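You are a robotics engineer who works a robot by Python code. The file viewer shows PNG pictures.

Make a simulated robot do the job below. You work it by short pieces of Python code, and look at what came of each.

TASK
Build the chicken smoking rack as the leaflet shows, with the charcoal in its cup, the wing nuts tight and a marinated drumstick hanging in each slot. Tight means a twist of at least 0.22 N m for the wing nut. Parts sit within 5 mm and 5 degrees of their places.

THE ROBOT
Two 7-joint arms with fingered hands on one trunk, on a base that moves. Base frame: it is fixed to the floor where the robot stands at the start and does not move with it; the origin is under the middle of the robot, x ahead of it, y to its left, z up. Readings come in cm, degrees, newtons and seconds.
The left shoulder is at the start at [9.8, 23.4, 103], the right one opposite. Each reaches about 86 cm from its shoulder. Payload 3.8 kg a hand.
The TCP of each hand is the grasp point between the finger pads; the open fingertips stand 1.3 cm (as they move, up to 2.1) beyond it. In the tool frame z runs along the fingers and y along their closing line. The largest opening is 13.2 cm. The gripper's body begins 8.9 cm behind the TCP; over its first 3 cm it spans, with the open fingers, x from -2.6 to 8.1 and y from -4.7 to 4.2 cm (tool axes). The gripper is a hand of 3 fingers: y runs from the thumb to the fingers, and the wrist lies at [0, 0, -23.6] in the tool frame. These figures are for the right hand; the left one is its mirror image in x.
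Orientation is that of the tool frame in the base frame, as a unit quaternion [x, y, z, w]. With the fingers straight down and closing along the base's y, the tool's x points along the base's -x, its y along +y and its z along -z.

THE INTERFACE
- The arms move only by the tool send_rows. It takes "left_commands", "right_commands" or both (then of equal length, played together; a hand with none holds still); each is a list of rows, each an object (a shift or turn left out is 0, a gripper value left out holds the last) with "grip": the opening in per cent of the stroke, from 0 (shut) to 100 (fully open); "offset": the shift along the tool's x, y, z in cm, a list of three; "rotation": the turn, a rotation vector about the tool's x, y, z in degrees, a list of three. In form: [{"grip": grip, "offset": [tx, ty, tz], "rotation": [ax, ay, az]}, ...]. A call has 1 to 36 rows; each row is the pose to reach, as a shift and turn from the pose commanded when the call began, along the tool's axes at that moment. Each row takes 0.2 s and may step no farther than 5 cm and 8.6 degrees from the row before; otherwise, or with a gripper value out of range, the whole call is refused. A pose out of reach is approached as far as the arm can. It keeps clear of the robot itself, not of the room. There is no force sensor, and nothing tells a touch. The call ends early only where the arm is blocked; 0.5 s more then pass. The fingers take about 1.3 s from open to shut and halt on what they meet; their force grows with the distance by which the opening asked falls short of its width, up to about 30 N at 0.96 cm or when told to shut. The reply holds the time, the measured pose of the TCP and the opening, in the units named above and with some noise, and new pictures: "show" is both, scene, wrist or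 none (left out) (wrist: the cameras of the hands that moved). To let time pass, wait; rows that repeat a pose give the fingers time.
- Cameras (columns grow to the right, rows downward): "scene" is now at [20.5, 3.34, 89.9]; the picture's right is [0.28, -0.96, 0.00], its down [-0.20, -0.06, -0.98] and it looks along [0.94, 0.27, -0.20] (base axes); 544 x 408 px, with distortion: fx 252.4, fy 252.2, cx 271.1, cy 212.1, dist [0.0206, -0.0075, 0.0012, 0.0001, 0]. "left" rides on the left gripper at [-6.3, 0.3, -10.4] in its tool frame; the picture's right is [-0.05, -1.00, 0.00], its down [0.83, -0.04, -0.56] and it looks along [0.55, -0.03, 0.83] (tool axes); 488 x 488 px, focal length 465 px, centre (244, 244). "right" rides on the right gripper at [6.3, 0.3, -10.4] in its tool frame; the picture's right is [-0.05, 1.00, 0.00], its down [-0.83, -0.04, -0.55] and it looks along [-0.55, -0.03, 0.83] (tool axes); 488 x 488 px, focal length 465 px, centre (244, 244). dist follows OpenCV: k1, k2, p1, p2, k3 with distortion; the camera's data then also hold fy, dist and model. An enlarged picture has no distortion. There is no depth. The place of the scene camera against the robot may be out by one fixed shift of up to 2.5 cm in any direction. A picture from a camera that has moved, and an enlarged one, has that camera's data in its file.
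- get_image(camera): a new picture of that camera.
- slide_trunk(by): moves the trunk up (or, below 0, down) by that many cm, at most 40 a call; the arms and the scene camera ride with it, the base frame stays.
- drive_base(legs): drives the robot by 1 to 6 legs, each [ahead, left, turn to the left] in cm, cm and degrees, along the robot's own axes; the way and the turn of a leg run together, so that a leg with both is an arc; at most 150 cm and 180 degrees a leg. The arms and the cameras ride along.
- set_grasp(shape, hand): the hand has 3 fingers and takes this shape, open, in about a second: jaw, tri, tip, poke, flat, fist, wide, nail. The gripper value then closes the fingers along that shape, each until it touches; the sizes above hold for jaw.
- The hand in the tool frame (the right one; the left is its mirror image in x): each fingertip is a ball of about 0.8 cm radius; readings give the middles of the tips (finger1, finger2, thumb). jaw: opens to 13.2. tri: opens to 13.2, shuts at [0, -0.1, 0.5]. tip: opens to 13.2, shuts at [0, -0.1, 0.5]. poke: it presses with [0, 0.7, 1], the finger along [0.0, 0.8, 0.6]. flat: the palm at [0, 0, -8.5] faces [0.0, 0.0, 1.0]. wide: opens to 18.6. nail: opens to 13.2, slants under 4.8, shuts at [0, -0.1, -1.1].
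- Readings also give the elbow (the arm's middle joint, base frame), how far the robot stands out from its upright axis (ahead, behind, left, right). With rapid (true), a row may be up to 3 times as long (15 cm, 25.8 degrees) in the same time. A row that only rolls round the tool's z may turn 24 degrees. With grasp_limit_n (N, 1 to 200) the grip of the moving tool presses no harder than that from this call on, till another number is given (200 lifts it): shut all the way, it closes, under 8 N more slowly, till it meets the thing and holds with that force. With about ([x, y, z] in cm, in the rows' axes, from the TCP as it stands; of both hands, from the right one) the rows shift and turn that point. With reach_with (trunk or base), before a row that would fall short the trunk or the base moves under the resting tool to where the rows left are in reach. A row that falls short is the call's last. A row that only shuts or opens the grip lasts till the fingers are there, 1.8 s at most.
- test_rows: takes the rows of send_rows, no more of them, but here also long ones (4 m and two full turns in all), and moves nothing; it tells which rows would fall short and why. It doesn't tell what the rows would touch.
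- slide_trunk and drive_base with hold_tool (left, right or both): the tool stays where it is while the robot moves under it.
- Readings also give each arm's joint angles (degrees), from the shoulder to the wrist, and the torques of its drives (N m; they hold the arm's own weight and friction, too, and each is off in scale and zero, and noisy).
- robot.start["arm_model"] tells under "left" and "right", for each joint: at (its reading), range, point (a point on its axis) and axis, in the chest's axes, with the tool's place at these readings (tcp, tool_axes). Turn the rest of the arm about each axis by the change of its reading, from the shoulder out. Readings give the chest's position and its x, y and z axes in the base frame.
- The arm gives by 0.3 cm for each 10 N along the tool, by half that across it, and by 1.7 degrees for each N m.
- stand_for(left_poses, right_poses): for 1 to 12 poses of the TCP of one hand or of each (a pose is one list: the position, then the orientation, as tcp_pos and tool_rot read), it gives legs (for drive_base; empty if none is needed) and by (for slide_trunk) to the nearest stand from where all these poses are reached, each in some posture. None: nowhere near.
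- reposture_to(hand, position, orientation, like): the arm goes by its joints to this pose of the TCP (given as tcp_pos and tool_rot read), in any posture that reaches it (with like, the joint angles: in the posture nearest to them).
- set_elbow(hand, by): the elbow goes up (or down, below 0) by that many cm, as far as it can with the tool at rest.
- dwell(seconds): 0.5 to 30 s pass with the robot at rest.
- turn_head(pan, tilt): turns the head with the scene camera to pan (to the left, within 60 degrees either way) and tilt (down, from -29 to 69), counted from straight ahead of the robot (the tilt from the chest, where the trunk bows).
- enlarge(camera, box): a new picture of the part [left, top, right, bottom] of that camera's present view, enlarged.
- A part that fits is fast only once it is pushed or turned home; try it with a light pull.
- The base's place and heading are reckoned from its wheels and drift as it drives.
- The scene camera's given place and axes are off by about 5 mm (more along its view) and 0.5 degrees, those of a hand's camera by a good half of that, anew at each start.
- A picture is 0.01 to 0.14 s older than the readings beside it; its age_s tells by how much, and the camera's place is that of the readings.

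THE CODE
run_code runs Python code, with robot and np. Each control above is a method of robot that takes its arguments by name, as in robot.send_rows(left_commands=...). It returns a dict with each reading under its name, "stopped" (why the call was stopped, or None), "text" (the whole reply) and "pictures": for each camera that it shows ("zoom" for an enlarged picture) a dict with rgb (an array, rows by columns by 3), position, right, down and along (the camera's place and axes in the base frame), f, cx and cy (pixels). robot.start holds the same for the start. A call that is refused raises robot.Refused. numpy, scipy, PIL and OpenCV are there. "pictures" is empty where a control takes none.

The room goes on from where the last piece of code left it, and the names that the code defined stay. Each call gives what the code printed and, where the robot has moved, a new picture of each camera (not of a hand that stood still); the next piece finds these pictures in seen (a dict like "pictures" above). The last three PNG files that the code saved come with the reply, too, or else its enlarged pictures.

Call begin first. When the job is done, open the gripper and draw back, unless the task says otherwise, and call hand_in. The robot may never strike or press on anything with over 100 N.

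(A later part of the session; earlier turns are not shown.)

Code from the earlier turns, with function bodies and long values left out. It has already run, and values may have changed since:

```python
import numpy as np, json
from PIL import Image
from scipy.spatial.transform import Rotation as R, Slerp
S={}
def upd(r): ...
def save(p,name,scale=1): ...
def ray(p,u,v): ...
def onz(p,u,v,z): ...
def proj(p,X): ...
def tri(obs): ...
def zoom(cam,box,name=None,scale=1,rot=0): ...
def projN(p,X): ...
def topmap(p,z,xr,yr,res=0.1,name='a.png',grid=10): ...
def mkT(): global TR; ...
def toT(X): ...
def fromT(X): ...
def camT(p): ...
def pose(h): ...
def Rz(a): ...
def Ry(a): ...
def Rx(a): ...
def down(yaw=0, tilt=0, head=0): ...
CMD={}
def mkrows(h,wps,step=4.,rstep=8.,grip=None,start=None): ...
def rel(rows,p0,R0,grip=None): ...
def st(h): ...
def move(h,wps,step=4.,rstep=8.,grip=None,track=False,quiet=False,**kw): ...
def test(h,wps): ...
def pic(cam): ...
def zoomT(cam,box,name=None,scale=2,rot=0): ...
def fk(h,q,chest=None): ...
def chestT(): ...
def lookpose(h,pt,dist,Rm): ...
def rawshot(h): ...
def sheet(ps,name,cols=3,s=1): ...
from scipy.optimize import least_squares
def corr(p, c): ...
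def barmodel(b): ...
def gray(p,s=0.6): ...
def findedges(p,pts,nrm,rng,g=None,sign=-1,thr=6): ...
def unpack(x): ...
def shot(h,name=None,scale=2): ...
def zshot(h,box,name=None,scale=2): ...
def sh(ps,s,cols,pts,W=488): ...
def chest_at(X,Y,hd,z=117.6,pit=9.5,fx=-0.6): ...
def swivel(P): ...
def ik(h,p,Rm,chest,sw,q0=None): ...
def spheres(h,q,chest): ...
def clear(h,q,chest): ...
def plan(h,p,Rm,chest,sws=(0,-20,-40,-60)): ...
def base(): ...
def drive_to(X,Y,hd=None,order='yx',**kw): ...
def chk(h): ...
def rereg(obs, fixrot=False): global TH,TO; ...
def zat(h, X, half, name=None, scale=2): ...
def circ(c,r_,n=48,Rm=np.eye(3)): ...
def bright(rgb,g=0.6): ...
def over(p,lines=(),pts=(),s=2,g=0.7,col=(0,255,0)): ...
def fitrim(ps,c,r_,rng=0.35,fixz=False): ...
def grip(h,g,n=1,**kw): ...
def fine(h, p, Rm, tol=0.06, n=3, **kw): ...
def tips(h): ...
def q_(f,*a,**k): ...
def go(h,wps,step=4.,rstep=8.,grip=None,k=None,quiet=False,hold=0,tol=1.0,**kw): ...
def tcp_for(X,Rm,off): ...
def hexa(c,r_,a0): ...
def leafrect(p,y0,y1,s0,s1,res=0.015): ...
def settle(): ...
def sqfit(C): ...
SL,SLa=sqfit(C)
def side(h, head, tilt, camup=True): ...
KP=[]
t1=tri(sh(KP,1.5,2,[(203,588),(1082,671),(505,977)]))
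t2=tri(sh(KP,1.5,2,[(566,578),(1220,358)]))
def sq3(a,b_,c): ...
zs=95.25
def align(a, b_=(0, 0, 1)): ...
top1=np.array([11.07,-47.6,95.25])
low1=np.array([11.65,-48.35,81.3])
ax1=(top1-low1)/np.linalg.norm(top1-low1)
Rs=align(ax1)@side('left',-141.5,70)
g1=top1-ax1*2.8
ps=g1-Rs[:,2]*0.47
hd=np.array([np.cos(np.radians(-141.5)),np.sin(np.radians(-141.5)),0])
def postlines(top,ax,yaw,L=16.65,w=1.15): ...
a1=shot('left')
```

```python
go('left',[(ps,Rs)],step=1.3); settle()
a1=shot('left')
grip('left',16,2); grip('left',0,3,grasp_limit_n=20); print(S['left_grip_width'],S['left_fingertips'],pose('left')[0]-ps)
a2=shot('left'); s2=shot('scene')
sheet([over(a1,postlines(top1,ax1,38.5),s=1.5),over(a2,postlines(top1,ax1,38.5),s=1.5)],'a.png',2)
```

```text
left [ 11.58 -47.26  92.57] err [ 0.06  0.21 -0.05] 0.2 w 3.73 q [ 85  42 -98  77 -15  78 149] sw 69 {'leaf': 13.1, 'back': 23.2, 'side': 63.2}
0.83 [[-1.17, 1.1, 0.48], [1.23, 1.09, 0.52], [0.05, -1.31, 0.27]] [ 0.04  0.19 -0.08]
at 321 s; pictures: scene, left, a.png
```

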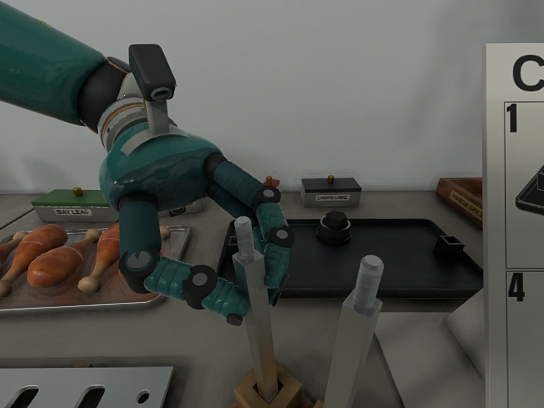

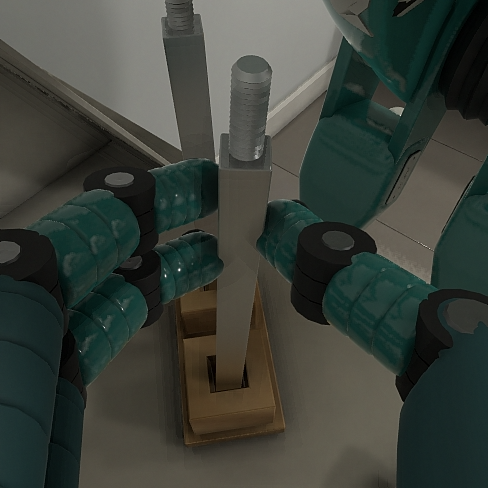

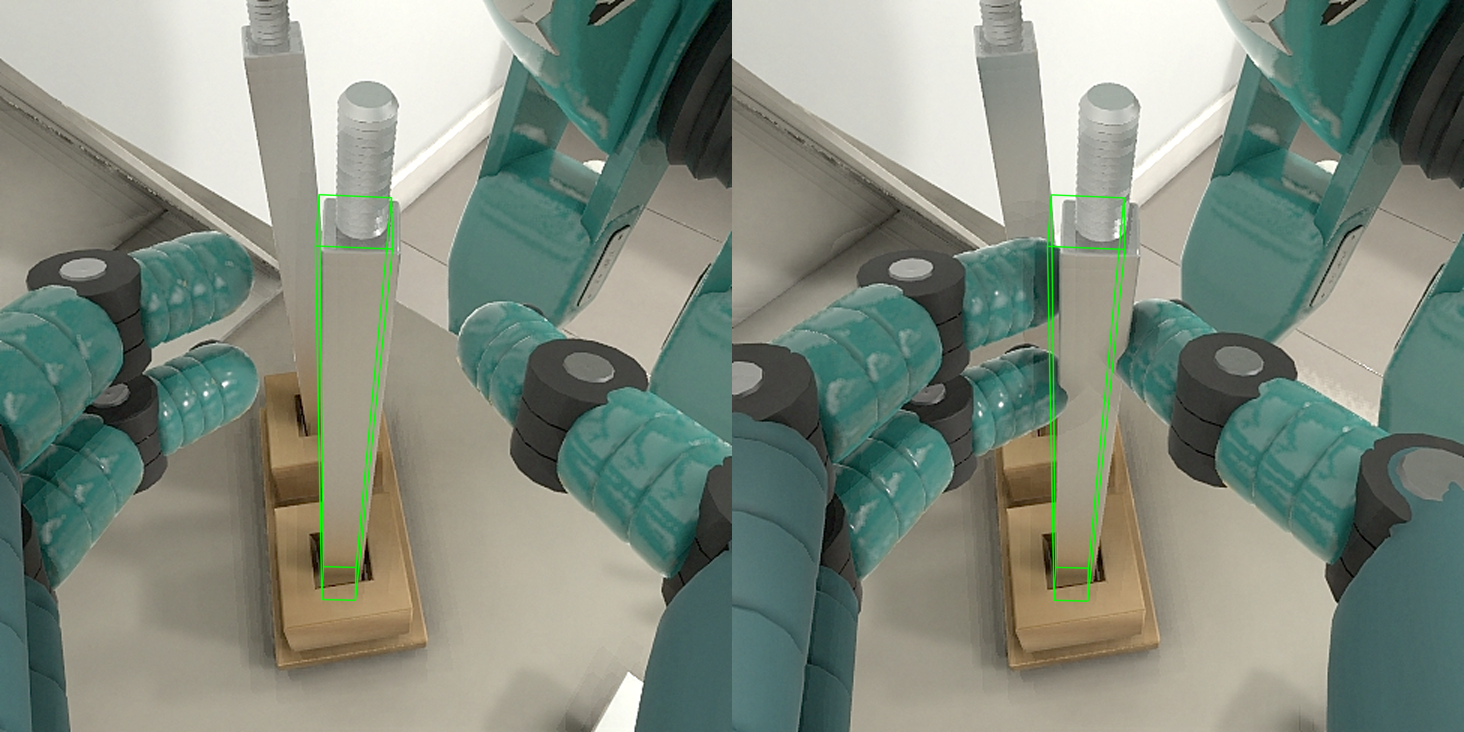

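```python
Rv=side('left',-141.5,70); pv=np.array([11.62,-48.3,92.45])-Rv[:,2]*0.47
go('left',[(pv+[0,0,0.2],Rv)],step=0.4,rstep=1.5,k=0)
a1=shot('left')
go('left',[(pv+[0,0,1.7],Rv)],step=0.5,k=0)
a2=shot('left'); s2=shot('scene')
sheet([over(a1,s=1.5),over(a2,s=1.5)],'a.png',2)
```

```text
left [ 11.95 -48.01  92.79] err [-0.02  0.02 -0.02] 0.4 w 0.84 q [ 86  40 -99  74 -14  80 152] sw 68 {'leaf': 12.5, 'back': 22.4, 'side': 62.4}
left [ 12.06 -47.95  94.28] err [ 0.1   0.07 -0.03] 0.4 w 0.84 q [ 87  41 -98  76 -13  80 153] sw 68 {'leaf': 12.3, 'back': 22.3, 'side': 62.4}
at 322 s; pictures: scene, left, a.png
```

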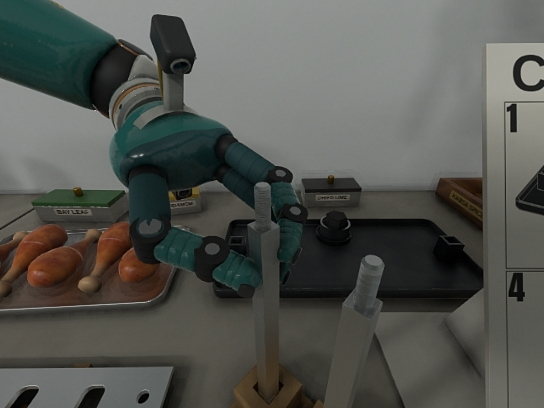

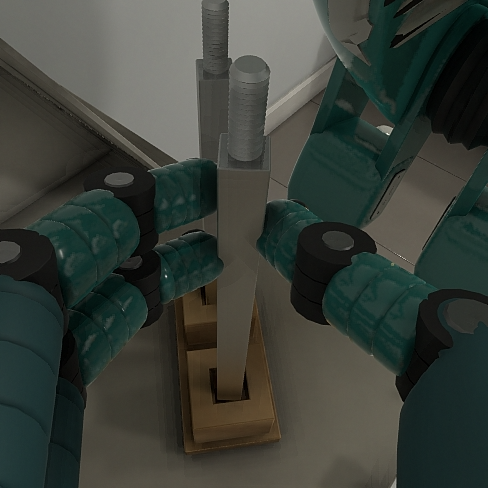

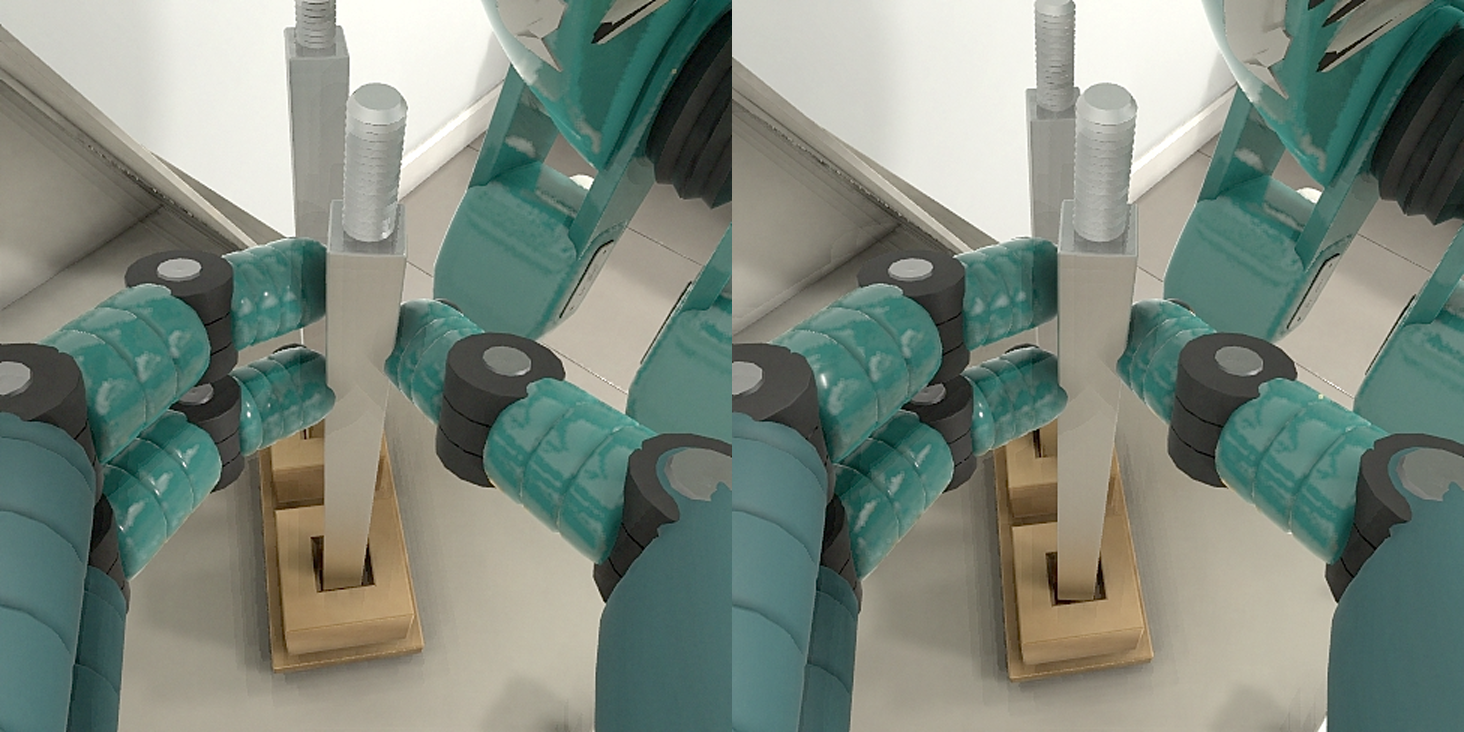

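```python
go('left',[(pv+[0,0,5.6],Rv)],step=0.8,k=0)
Rk=side('left',-90.5,70)
pk=lambda X,Y,z: np.array([X,Y,z])-Rk[:,2]*0.47
go('right',([33,-90,103],down(90)),step=3)
go('left',[(pv+[8,2,5.8],Rz(15)@Rv),(pk(29.5,-52,98.2),Rk)],step=2,rstep=5)
go('left',[(pk(30.6,-66,98.2),Rk)],step=2,rstep=5)
```

```text
left [ 11.81 -48.09  98.06] err [-0.15 -0.06 -0.15] 0.4 w 0.84 q [ 90  44 -97  80 -12  80 156] sw 69 {'leaf': 11.6, 'back': 22.4, 'side': 62.3}
right [ 32.96 -89.94 102.95] err [-0.04  0.06 -0.05] 0.4 w 13.18 q [ 110   67 -111   64  -61   80   11] sw -60 {'leaf': 11.4, 'back': 17.9, 'side': 12.5}
left [ 29.49 -51.58  98.33] err [-0.01 -0.02 -0.03] 0.2 w 0.84 q [ 89  50 -98  81   7  39 162] sw 67 {'leaf': 16.3, 'back': 20.8, 'side': 63.6}
left [ 30.47 -65.51  98.24] err [-0.14  0.05 -0.12] 0.4 w 0.84 q [  96   29 -102   68   17   33  161] sw 64 {'leaf': 9.4, 'back': 19.7, 'side': 49.6}
at 330 s; pictures: scene, right, left
```

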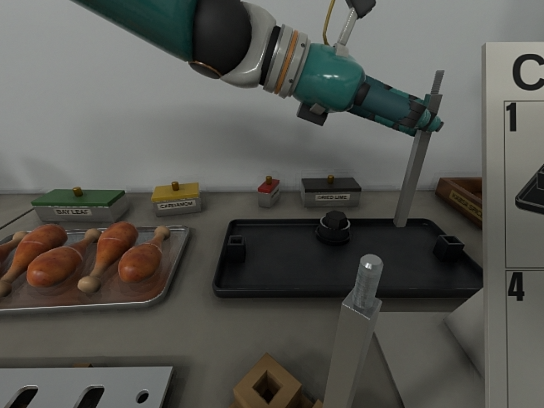

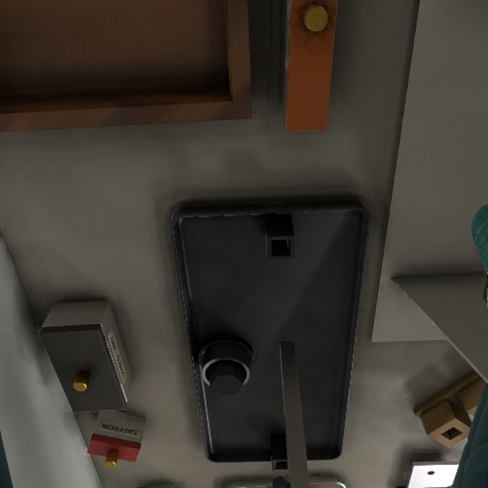

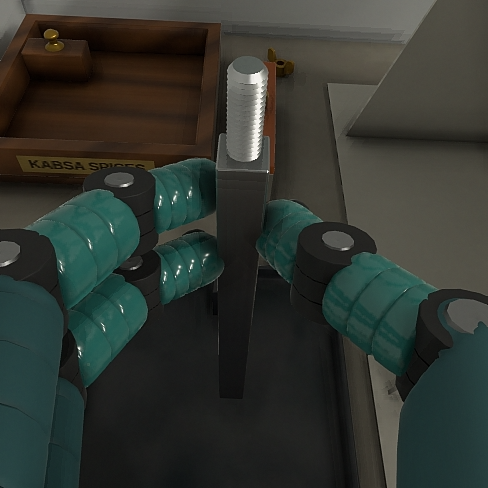

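```python
go('right',([34,-86,90],down(95)),step=3)
go('left',[(pk(30.6,-74.7,96.8),Rk)],step=2,rstep=5); settle()
b1=zat('left',[30.6,-74.7,82.3],3); b2=zat('right',[30.6,-74.7,82.3],3); b3=zat('scene',[30.6,-74.7,82.3],3); b4=zshot('left',[170,30,330,190])
sheet([over(x,s=1.5,g=.6)[:732,:732] for x in(b1,b2,b3,b4)],'a.png',2)
```

```text
right [ 33.96 -86.04  89.8 ] err [-0.04 -0.04 -0.2 ] 0.5 w 13.18 q [  98   59 -112   63  -62   66   10] sw -55 {'leaf': 10.6, 'back': 16.8, 'side': 15.5}
left [ 30.62 -74.48  96.9 ] err [ 0.02 -0.22 -0.06] 0.2 w 0.84 q [  97   13 -103   50   18   34  165] sw 64 {'leaf': 10.0, 'back': 19.5, 'side': 40.6}
at 334 s; pictures: scene, right, left, a.png
```

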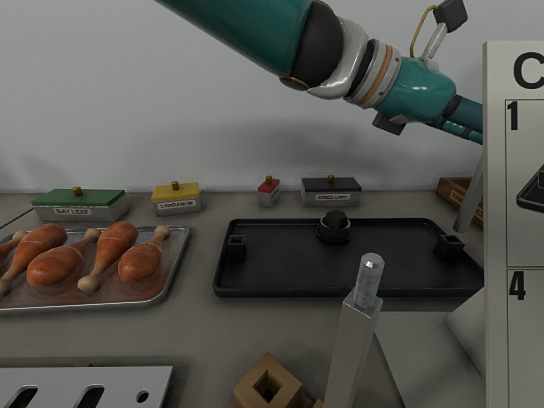

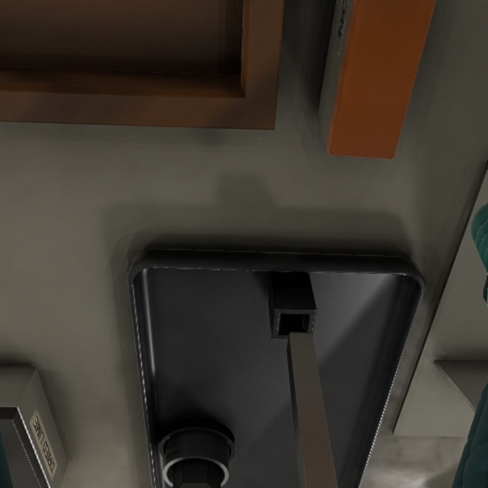

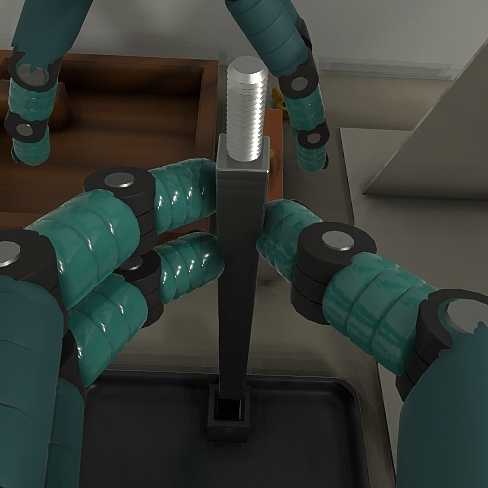

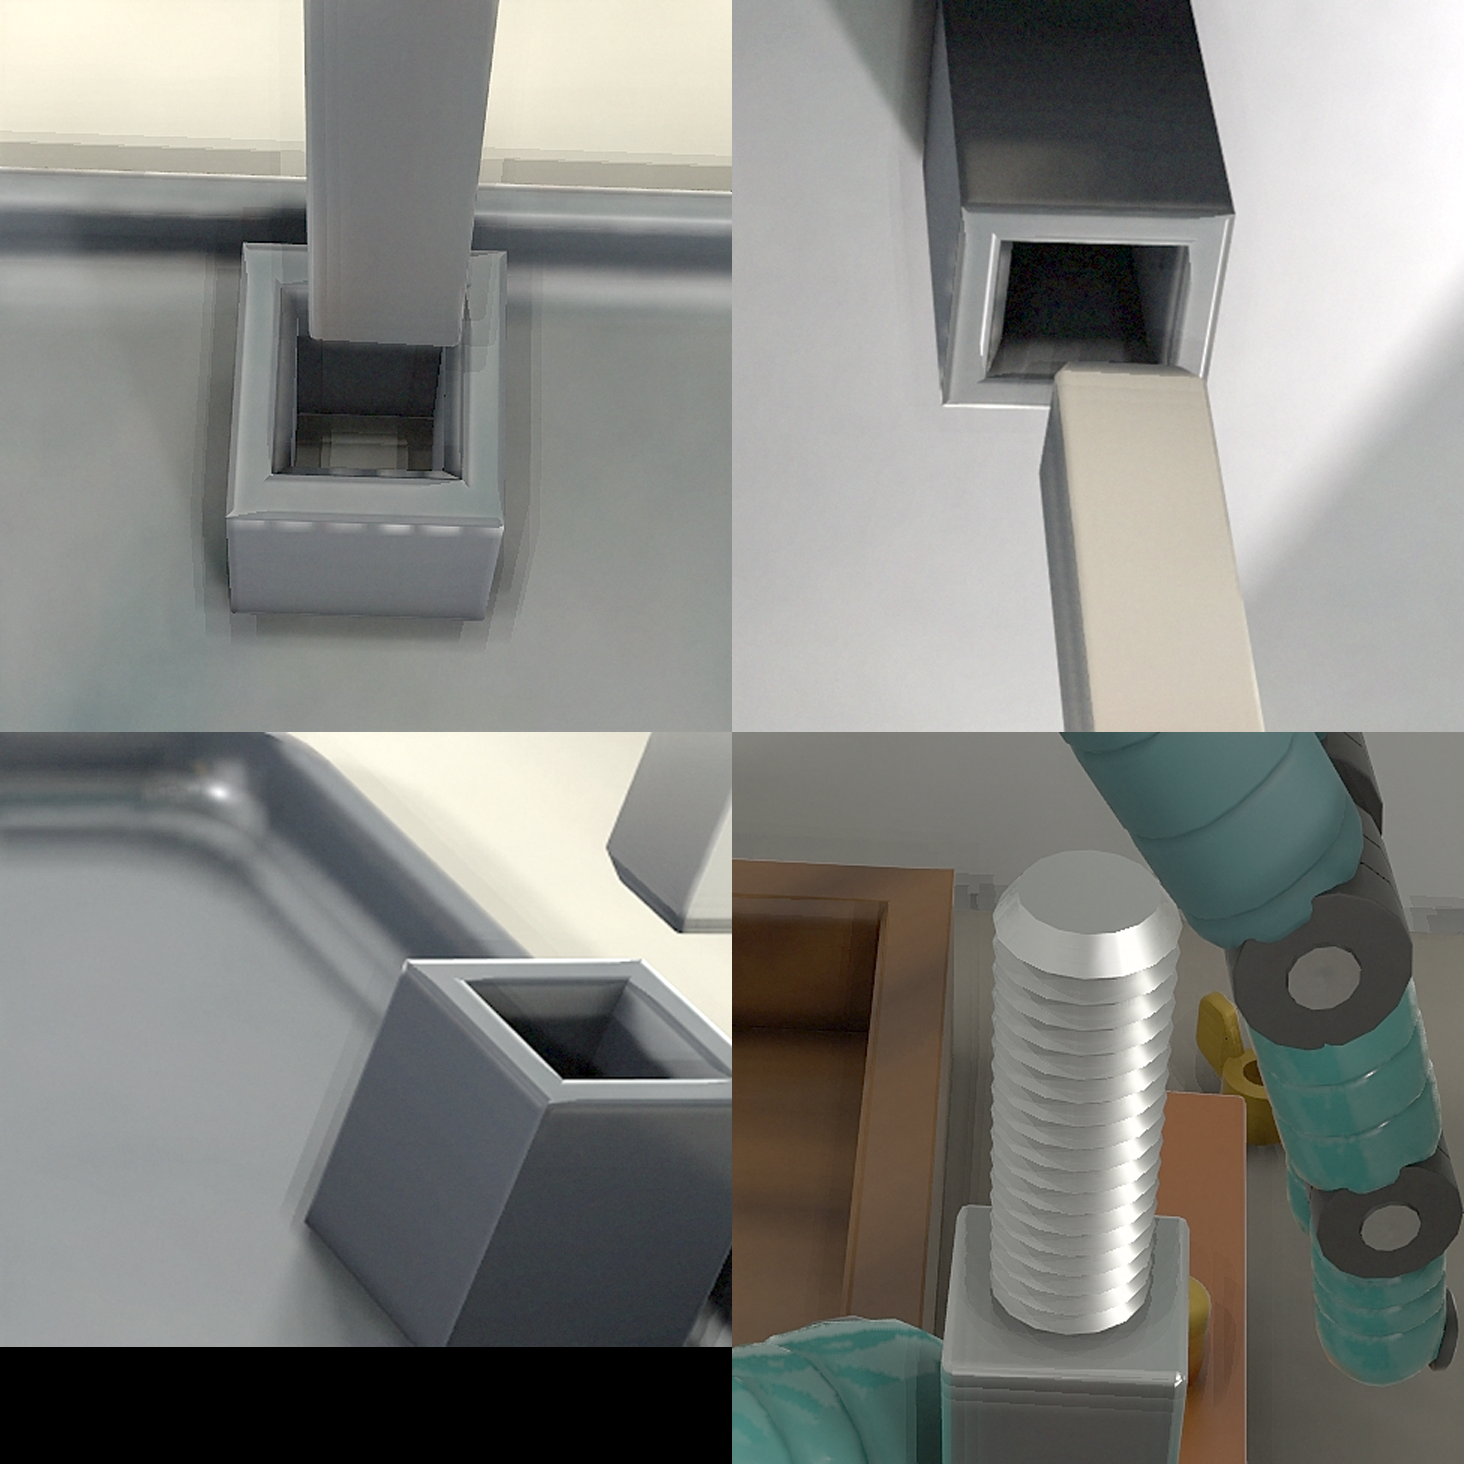

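```python
def anchor(p,obs):
    # shift the camera (across its view only) so that the known points land on their pixels
    X0=np.mean([X for X,_,_ in obs],0); d=X0-p['position']; d/=np.linalg.norm(d)
    def f(t):
        q=dict(p); q['position']=p['position']+t
        return np.r_[np.concatenate([proj(q,X)-[u,v] for X,u,v in obs]),t@d*3]
    s=least_squares(f,np.zeros(3)); q=dict(p); q['position']=p['position']+s.x
    print('anchor',s.x,np.abs(s.fun).max().round(1)); return q
CS=dict(A=(-1,-1),B=(-1,1),C=(1,1),D=(1,-1))
def corner(c,yaw,w,n): return np.array(c)+Rz(yaw)@np.array([*CS[n],0])*w/2
def cell(u,v,s=1.5,W=732): return ((u%W+.5)/s-.5,(v%W+.5)/s-.5)
def footfit(Sc,vs,x0):
    qs=[anchor(p,[(corner(Sc,-.55,2.25,n),*cell(*uv)) for n,uv in so.items()]) for p,so,_ in vs]
    def f(x): return np.concatenate([proj(q,corner(x[:3],x[3],1.2,n))-cell(*uv) for q,(_,_,po) in zip(qs,vs) for n,uv in po.items()])
    s=least_squares(f,x0); print('foot-socket',s.x[:3]-Sc,'yaw',s.x[3].round(1),s.fun.round(0)); return s.x,qs
SR=np.array([30.6,-74.67,81.78]); SL[2]=81.78
x,qs=footfit(SR,[(b1,dict(D=(243,242),A=(507,252),B=(503,525),C=(227,517)),dict(C=(308,335),B=(461,341))),
 (b2,dict(D=(963,207),A=(1236,213),C=(941,404)),dict(D=(1055,378),A=(1206,383),C=(1040,465))),
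 (b3,dict(C=(406,961),D=(640,960),B=(550,1104)),dict(C=(607,848),B=(680,918)))],[30.6,-74.7,83,0])
# top of the post: shoulder corners and tip in the left camera
q4=dict(b4); q4['position']=b4['position']+qs[0]['position']-b1['position']
def ftop(y):
    return np.concatenate([proj(q4,corner(y[:3],y[3],1.2,n))-cell(*uv) for n,uv in dict(D=(957,1205),A=(1189,1220),B=(1186,1385),C=(942,1372)).items()]+[[(y[2]-x[2]-16.55)*30]])
s=least_squares(ftop,[30.6,-74.7,99.6,0]); print(s.x,s.fun.round(0)); ax=s.x[:3]-x[:3]; print('lean deg',np.degrees(ax[:2]/ax[2]))
```

```text
anchor [ 0.04  0.02 -0.2 ] 0.7
anchor [-0.03  0.04  0.13] 0.6
anchor [ 0.92  1.05 -1.24] 2.0
foot-socket [-0.09 -0.39  1.73] yaw -2.3 [-1. -1. -0.  2.  1. -6.  3. -4. -2.  9. -1. -1.  1.  0.]
[ 30.78 -74.61  99.73  -1.54] [ -4.  -3.   3.  -3.   6.   3.  -5.   1. -10.]
lean deg [0.94 1.57]
at 334 s; pictures: none, as the robot has not moved
```

```python
p,Rm=pose('left'); foot_in=Rm.T@(x[:3]-p)
Ri=Rz(1.4)@align(ax).T@Rm
print(foot_in)
go('left',[(tcp_for(SR+[0,0,0.55],Ri,foot_in),Ri)],step=0.5,rstep=1); settle()
def look3(Sc,half=2.2):
    b=[zat(h,Sc+[0,0,.3],half) for h in('left','right')]
    b.append(zat('scene',Sc+SOFF+[0,0,.3],half))
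    sheet([over(x,s=1.5,g=.6)[:732,:732] for x in b],'a.png',2); return b
SOFF=np.array([-0.92,-1.05,1.24])
b1,b2,b3=look3(SR)
```

```text
[12.35 -0.04  5.1 ]
left [ 30.61 -74.41  95.83] err [0.12 0.03 0.14] 0.4 w 0.84 q [  96   13 -104   52   18   32  166] sw 63 {'leaf': 10.2, 'back': 19.7, 'side': 40.6}
at 335 s; pictures: scene, left, a.png
```

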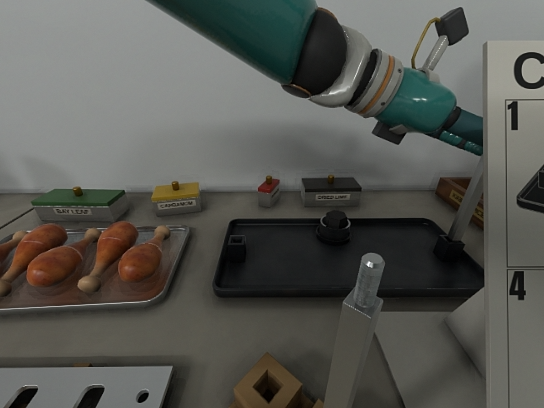

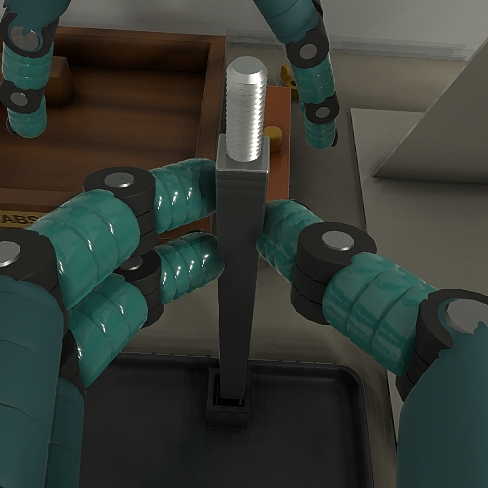

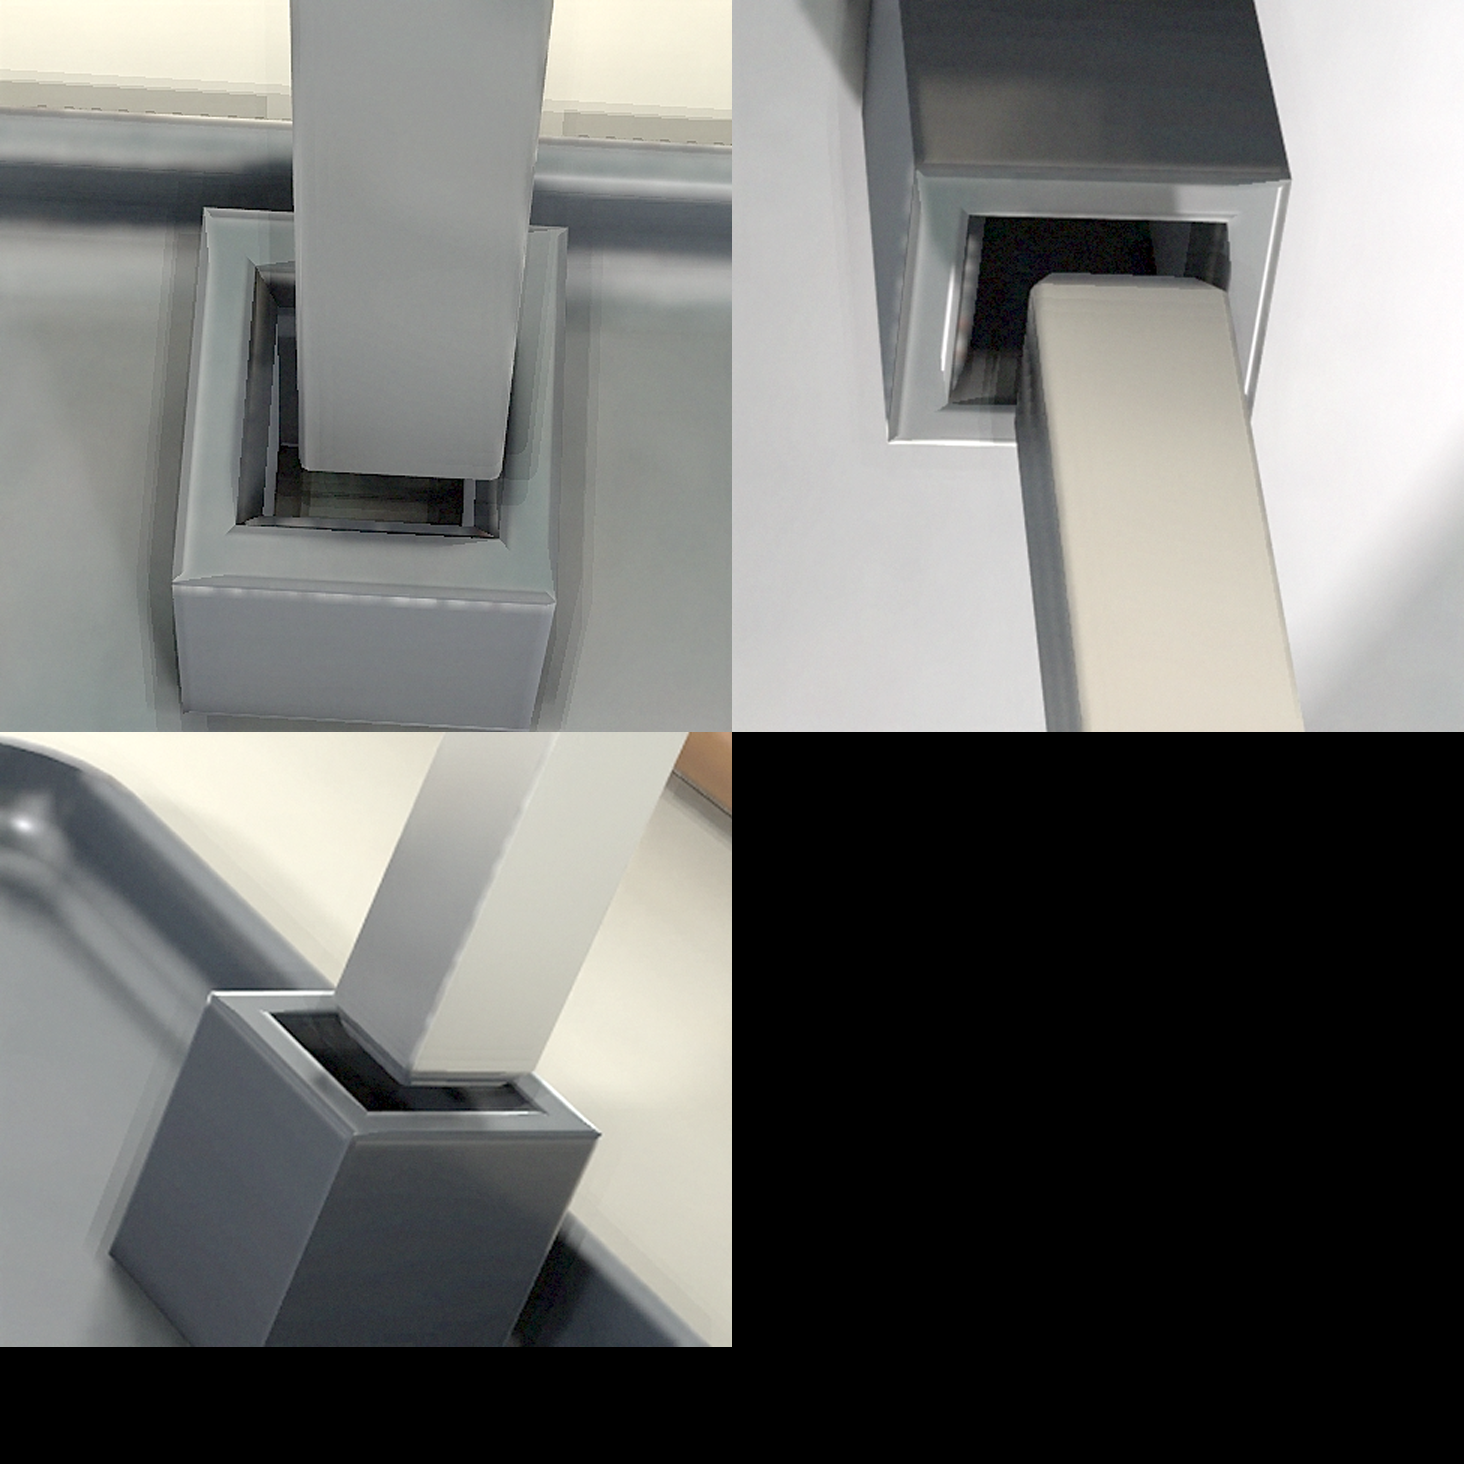

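```python
x,qs=footfit(SR,[(b1,dict(D=(204,207),A=(568,228),B=(555,603),C=(172,583)),dict(C=(299,466),B=(503,473))),
 (b2,dict(D=(916,172),A=(1291,179),C=(888,442)),dict(D=(1030,291),A=(1228,294),C=(1015,422))),
 (b3,dict(C=(211,994),A=(601,1135),B=(355,1135)),dict(C=(333,1003),B=(410,1070),A=(533,1073)))],[30.6,-74.7,82.4,0])
def wrench(h,t0):
    # rough force on the hand from the change of the first four joint torques
    p,Rm,P,A=fk(h,S[h+'_joint angles']); J=np.cross(A,p-P); dt=(np.array(S[h+'_joint torques'])-t0)
    return -np.linalg.lstsq(J[:6]/100,dt[:6],rcond=None)[0]
pc0=CMD['left'][0]; d=(SR-x[:3])*[1,1,0]
pt=pc0+d*0.9; t0=np.array(S['left_joint torques'])
for dz in(0.35,0.7,1.1):
    go('left',[(pt-[0,0,dz],Ri)],step=0.2,k=0,quiet=True); print(dz,pose('left')[0]-CMD['left'][0],wrench('left',t0).round(0))
b1,b2,b3=look3(SR)
```

```text
anchor [ 0.05 -0.17 -0.23] 0.8
anchor [-0.03 -0.01  0.15] 1.1
anchor [ 1.08  0.95 -1.35] 2.6
foot-socket [-0.17 -0.05  0.45] yaw -0.1 [-1.  1. -0.  3. -0. -4.  2. -3. -2.  6. -1. -4.  0.  2.  5. -0.]
0.35 [0.05 0.21 0.06] [ 1. -1. -0.]
0.7 [ 0.04  0.04 -0.17] [ 1. -2. -1.]
1.1 [-0.08  0.21  0.  ] [ 1. -1. -0.]
at 337 s; pictures: scene, left, a.png
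```

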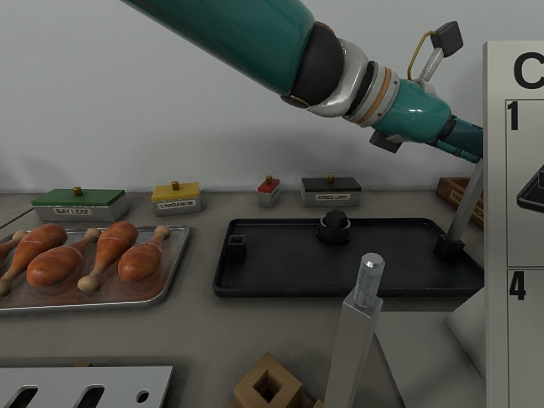

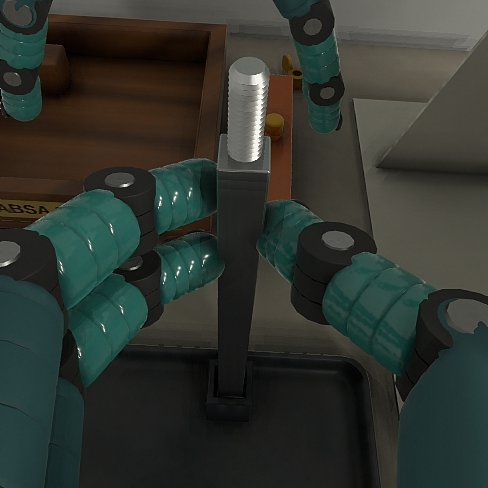

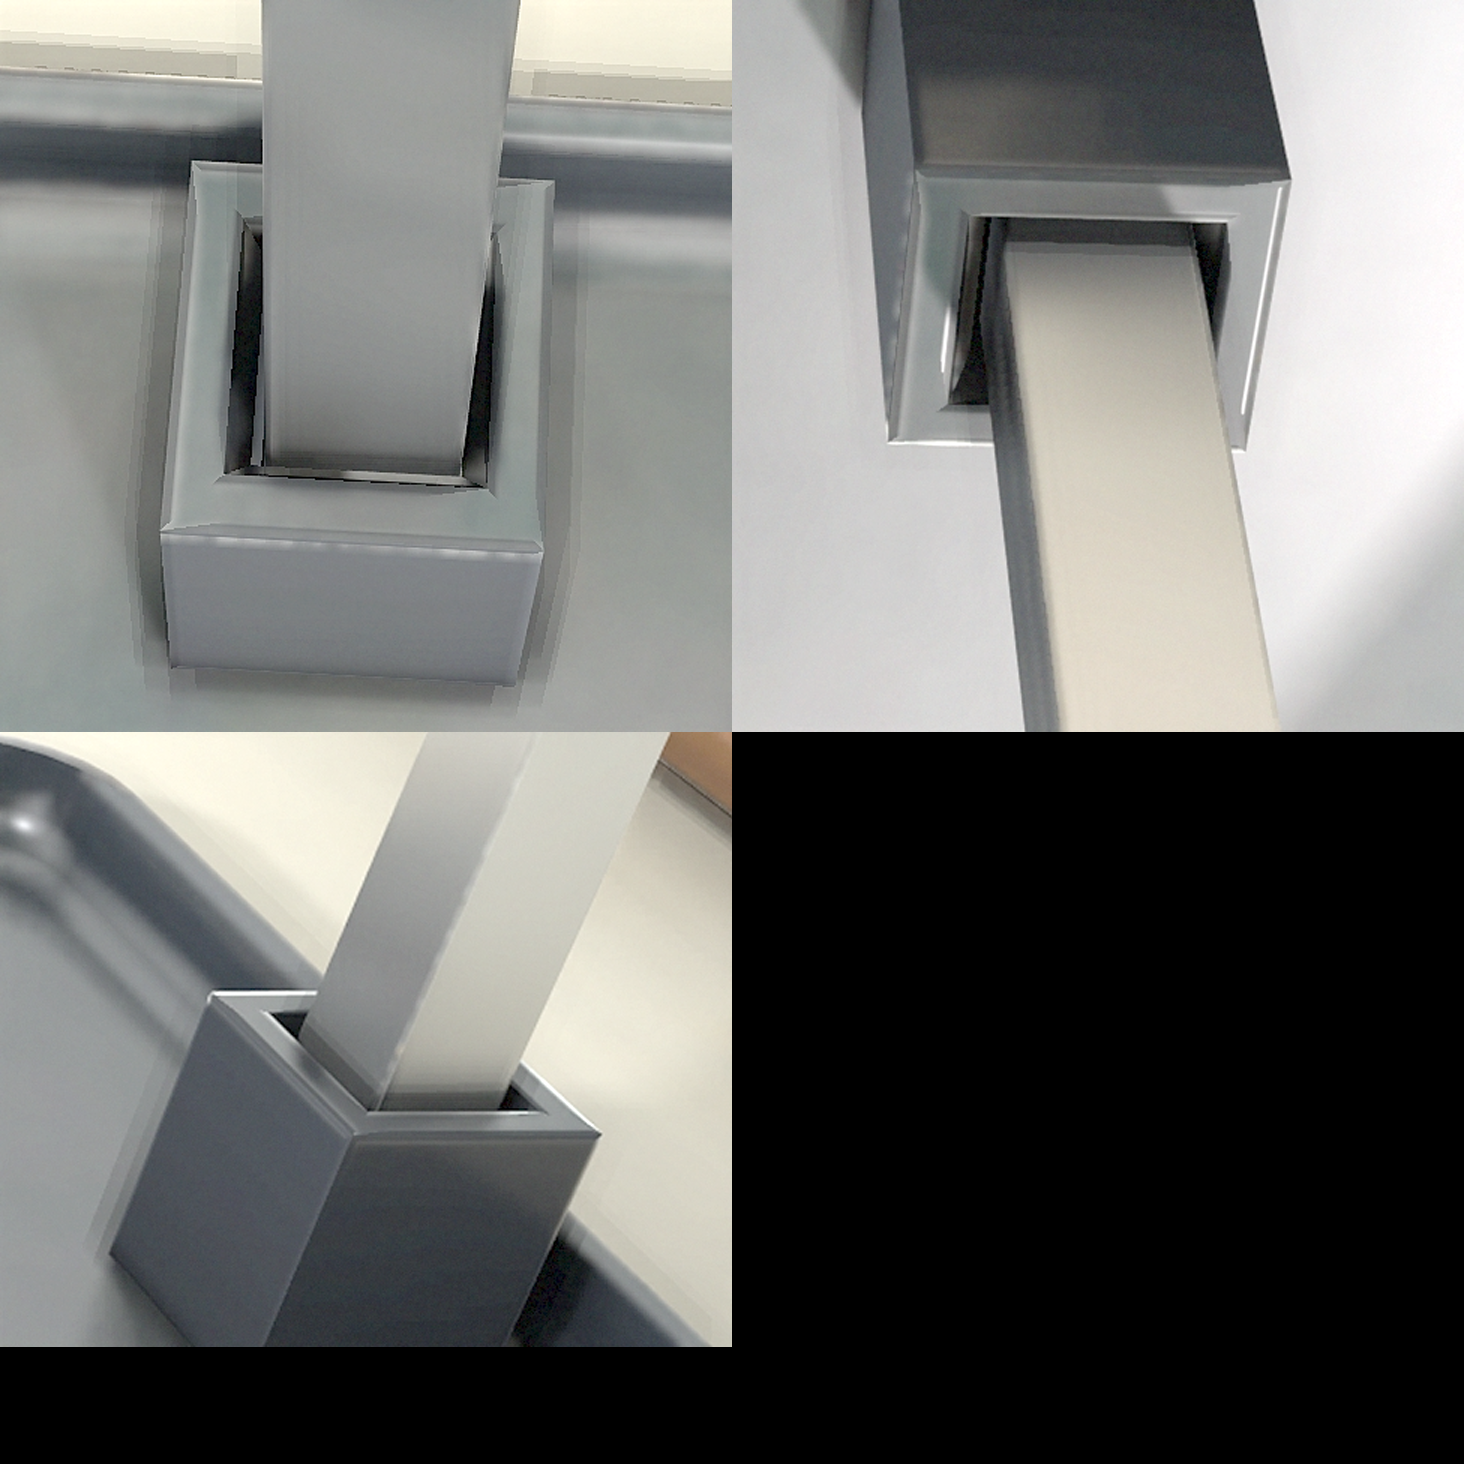

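```python
def push(h,pt,Rm,dzs,t0,fmax=12):
    for dz in dzs:
        go(h,[(pt-[0,0,dz],Rm)],step=0.2,k=0,quiet=True,tol=2); F=wrench(h,t0); p=pose(h)[0]
        print(round(dz,2),p,p-CMD[h][0],F.round(0),S[h+'_grip_width'])
        if F[2]>fmax: break
    return dz
dz=push('left',pt,Ri,np.arange(1.5,4.3,0.3),t0)
a1=shot('left')
b1,b2,b3=look3(SR)
```

```text
1.5 [ 30.69 -74.29  94.31] [0.02 0.09 0.08] [ 0. -0.  1.] 0.83
1.8 [ 30.7  -74.33  93.88] [ 0.02  0.06 -0.05] [ 2. -3. -0.] 0.83
2.1 [ 30.76 -74.17  93.65] [0.09 0.22 0.02] [ 0. -0.  1.] 0.83
2.4 [ 30.61 -74.19  93.23] [-0.06  0.2  -0.1 ] [ 1. -2. -1.] 0.83
2.7 [ 30.62 -74.38  93.02] [-0.05  0.01 -0.01] [0. 0. 1.] 0.83
3.0 [ 30.81 -74.23  92.7 ] [ 0.14  0.16 -0.03] [0. 0. 0.] 0.83
3.3 [ 30.8  -74.37  92.4 ] [ 0.12  0.01 -0.03] [ 1. -0.  0.] 0.83
3.6 [ 30.71 -74.31  92.27] [0.04 0.07 0.14] [0. 0. 6.] 0.83
3.9 [ 30.75 -74.31  92.3 ] [0.07 0.08 0.47] [ 1. -1. 10.] 0.84
4.2 [ 30.75 -74.45  92.3 ] [ 0.07 -0.06  0.77] [ 0.  0. 16.] 0.84
at 345 s; pictures: scene, left, a.png
```

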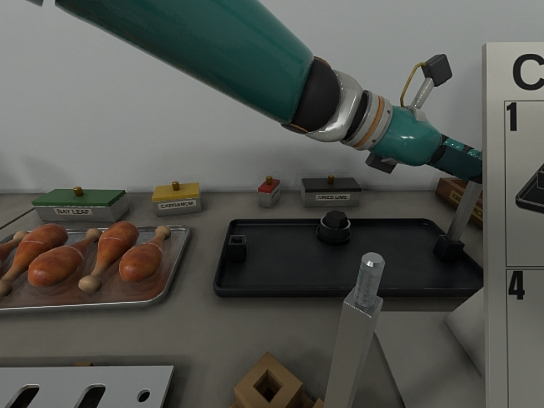

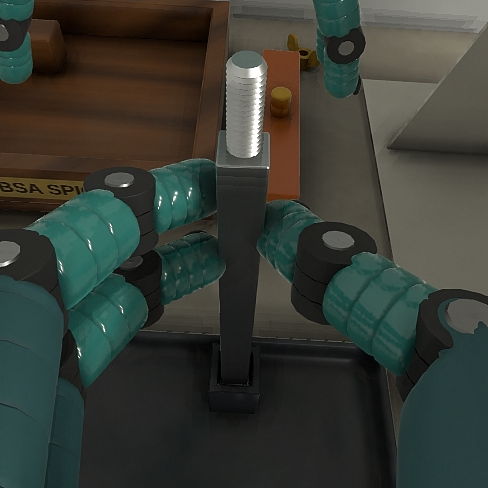

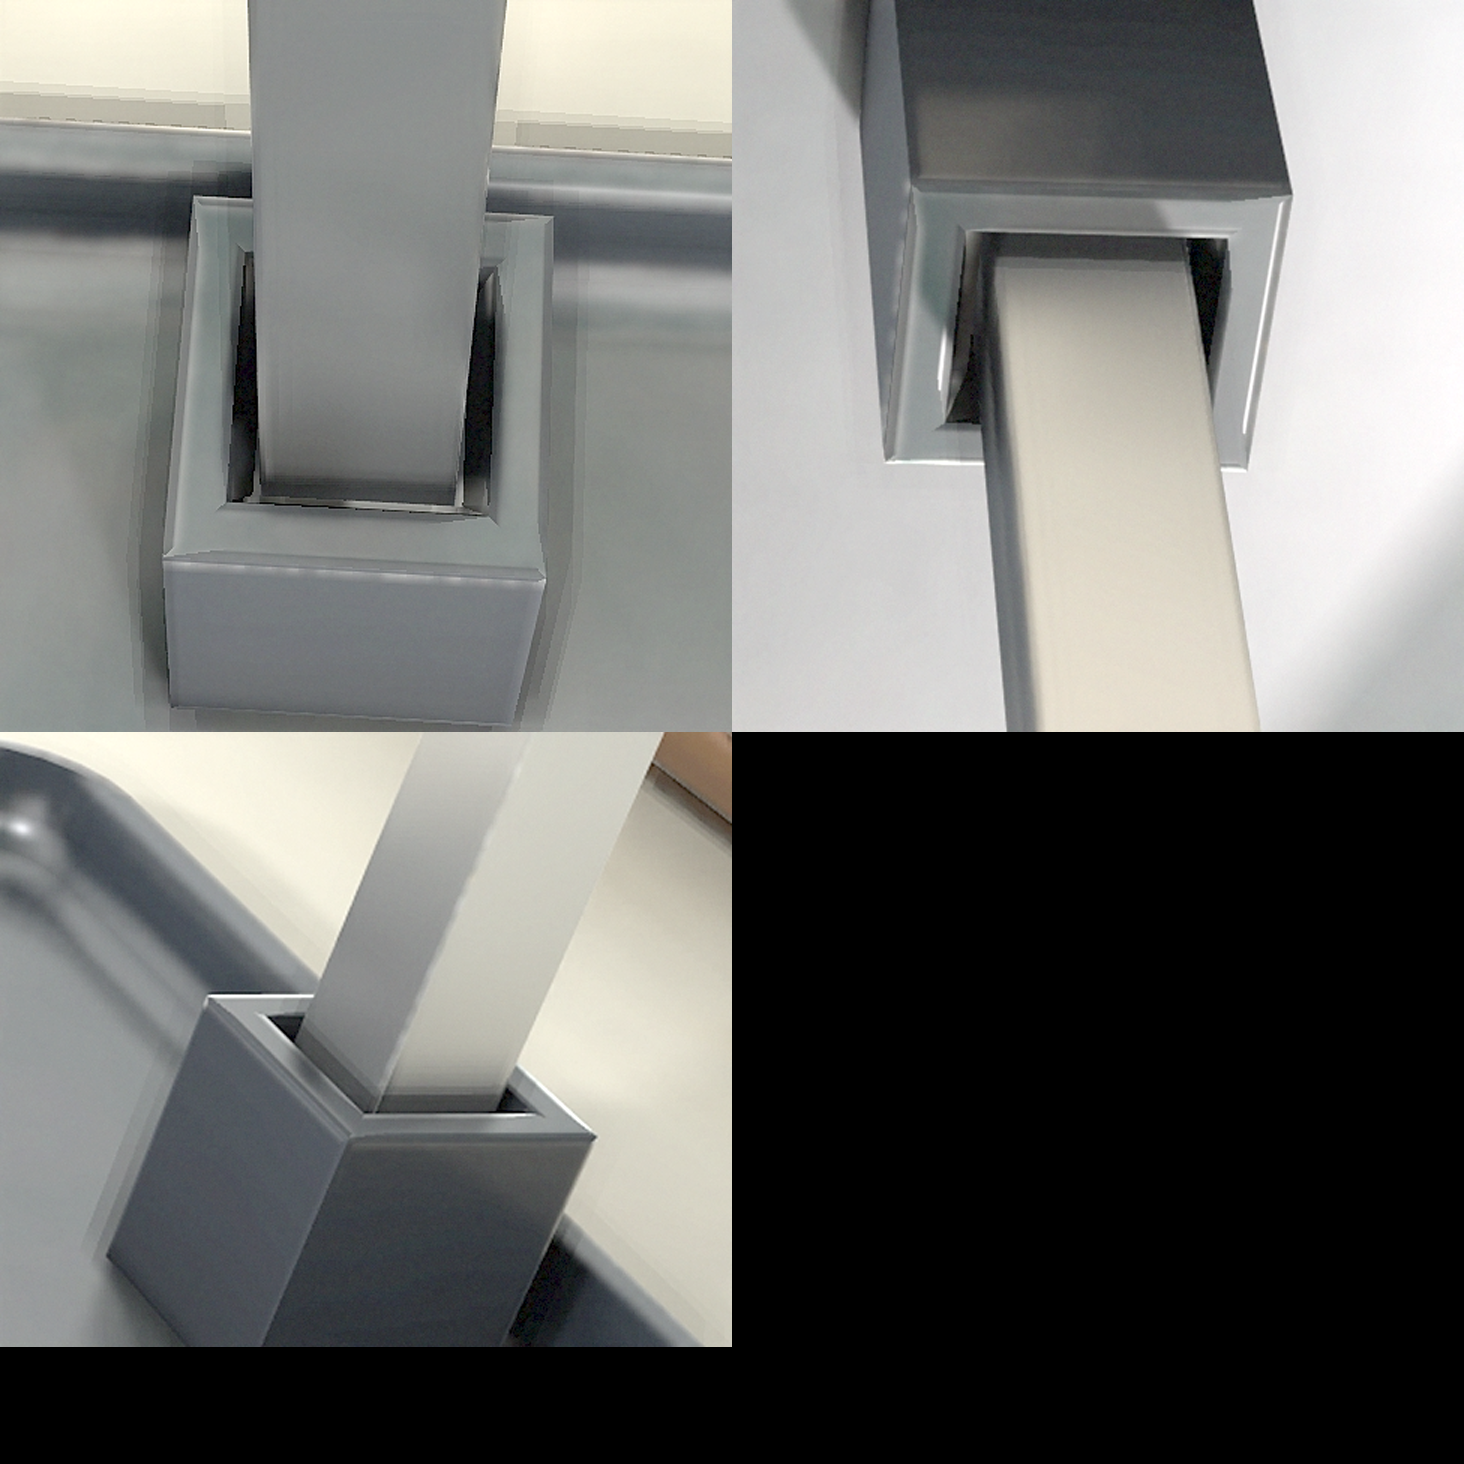

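```python
push('left',pt,Ri,[3.8,3.5,3.3,3.1],t0)
c1=zat('scene',SR+SOFF+[0,0,-1],4)
push('left',pt,Ri,[3.4,3.7,4.0],t0)
c2=zat('scene',SR+SOFF+[0,0,-1],4)
push('left',pt,Ri,[3.55],t0)
grip('left',10,2);grip('left',18,2);grip('left',30,2)
a1=shot('left')
go('left',[(pt+[0,7,-2.5],Ri)],step=1.5)
a2=shot('left')
sheet([over(x,s=1.4) for x in(c1,c2,a1,a2)],'a.png',2)
```

```text
3.8 [ 30.72 -74.21  92.33] [0.05 0.18 0.4 ] [ 1. -1.  7.] 0.84
3.5 [ 30.65 -74.21  92.41] [-0.03  0.18  0.18] [ 1. -1.  1.] 0.84
3.3 [ 30.63 -74.28  92.46] [-0.04  0.11  0.03] [ 1. -1. -1.] 0.84
3.1 [ 30.82 -74.22  92.55] [ 0.14  0.16 -0.08] [-0.  1.  0.] 0.84
3.4 [ 30.71 -74.24  92.31] [ 0.03  0.15 -0.02] [0. 0. 1.] 0.84
3.7 [ 30.76 -74.22  92.26] [0.09 0.16 0.23] [ 1. -1.  6.] 0.84
4.0 [ 30.8  -74.1   92.33] [0.12 0.28 0.6 ] [ 0. -0. 12.] 0.84
3.55 [ 30.8  -74.13  92.38] [0.12 0.25 0.2 ] [ 1. -2.  4.] 0.84
left [ 30.78 -67.09  93.29] err [0.11 0.3  0.06] 0.4 w 3.97 q [  92   24 -103   62   17   31  160] sw 65 {'leaf': 11.5, 'back': 19.6, 'side': 47.9}
at 355 s; pictures: scene, left, a.png
```

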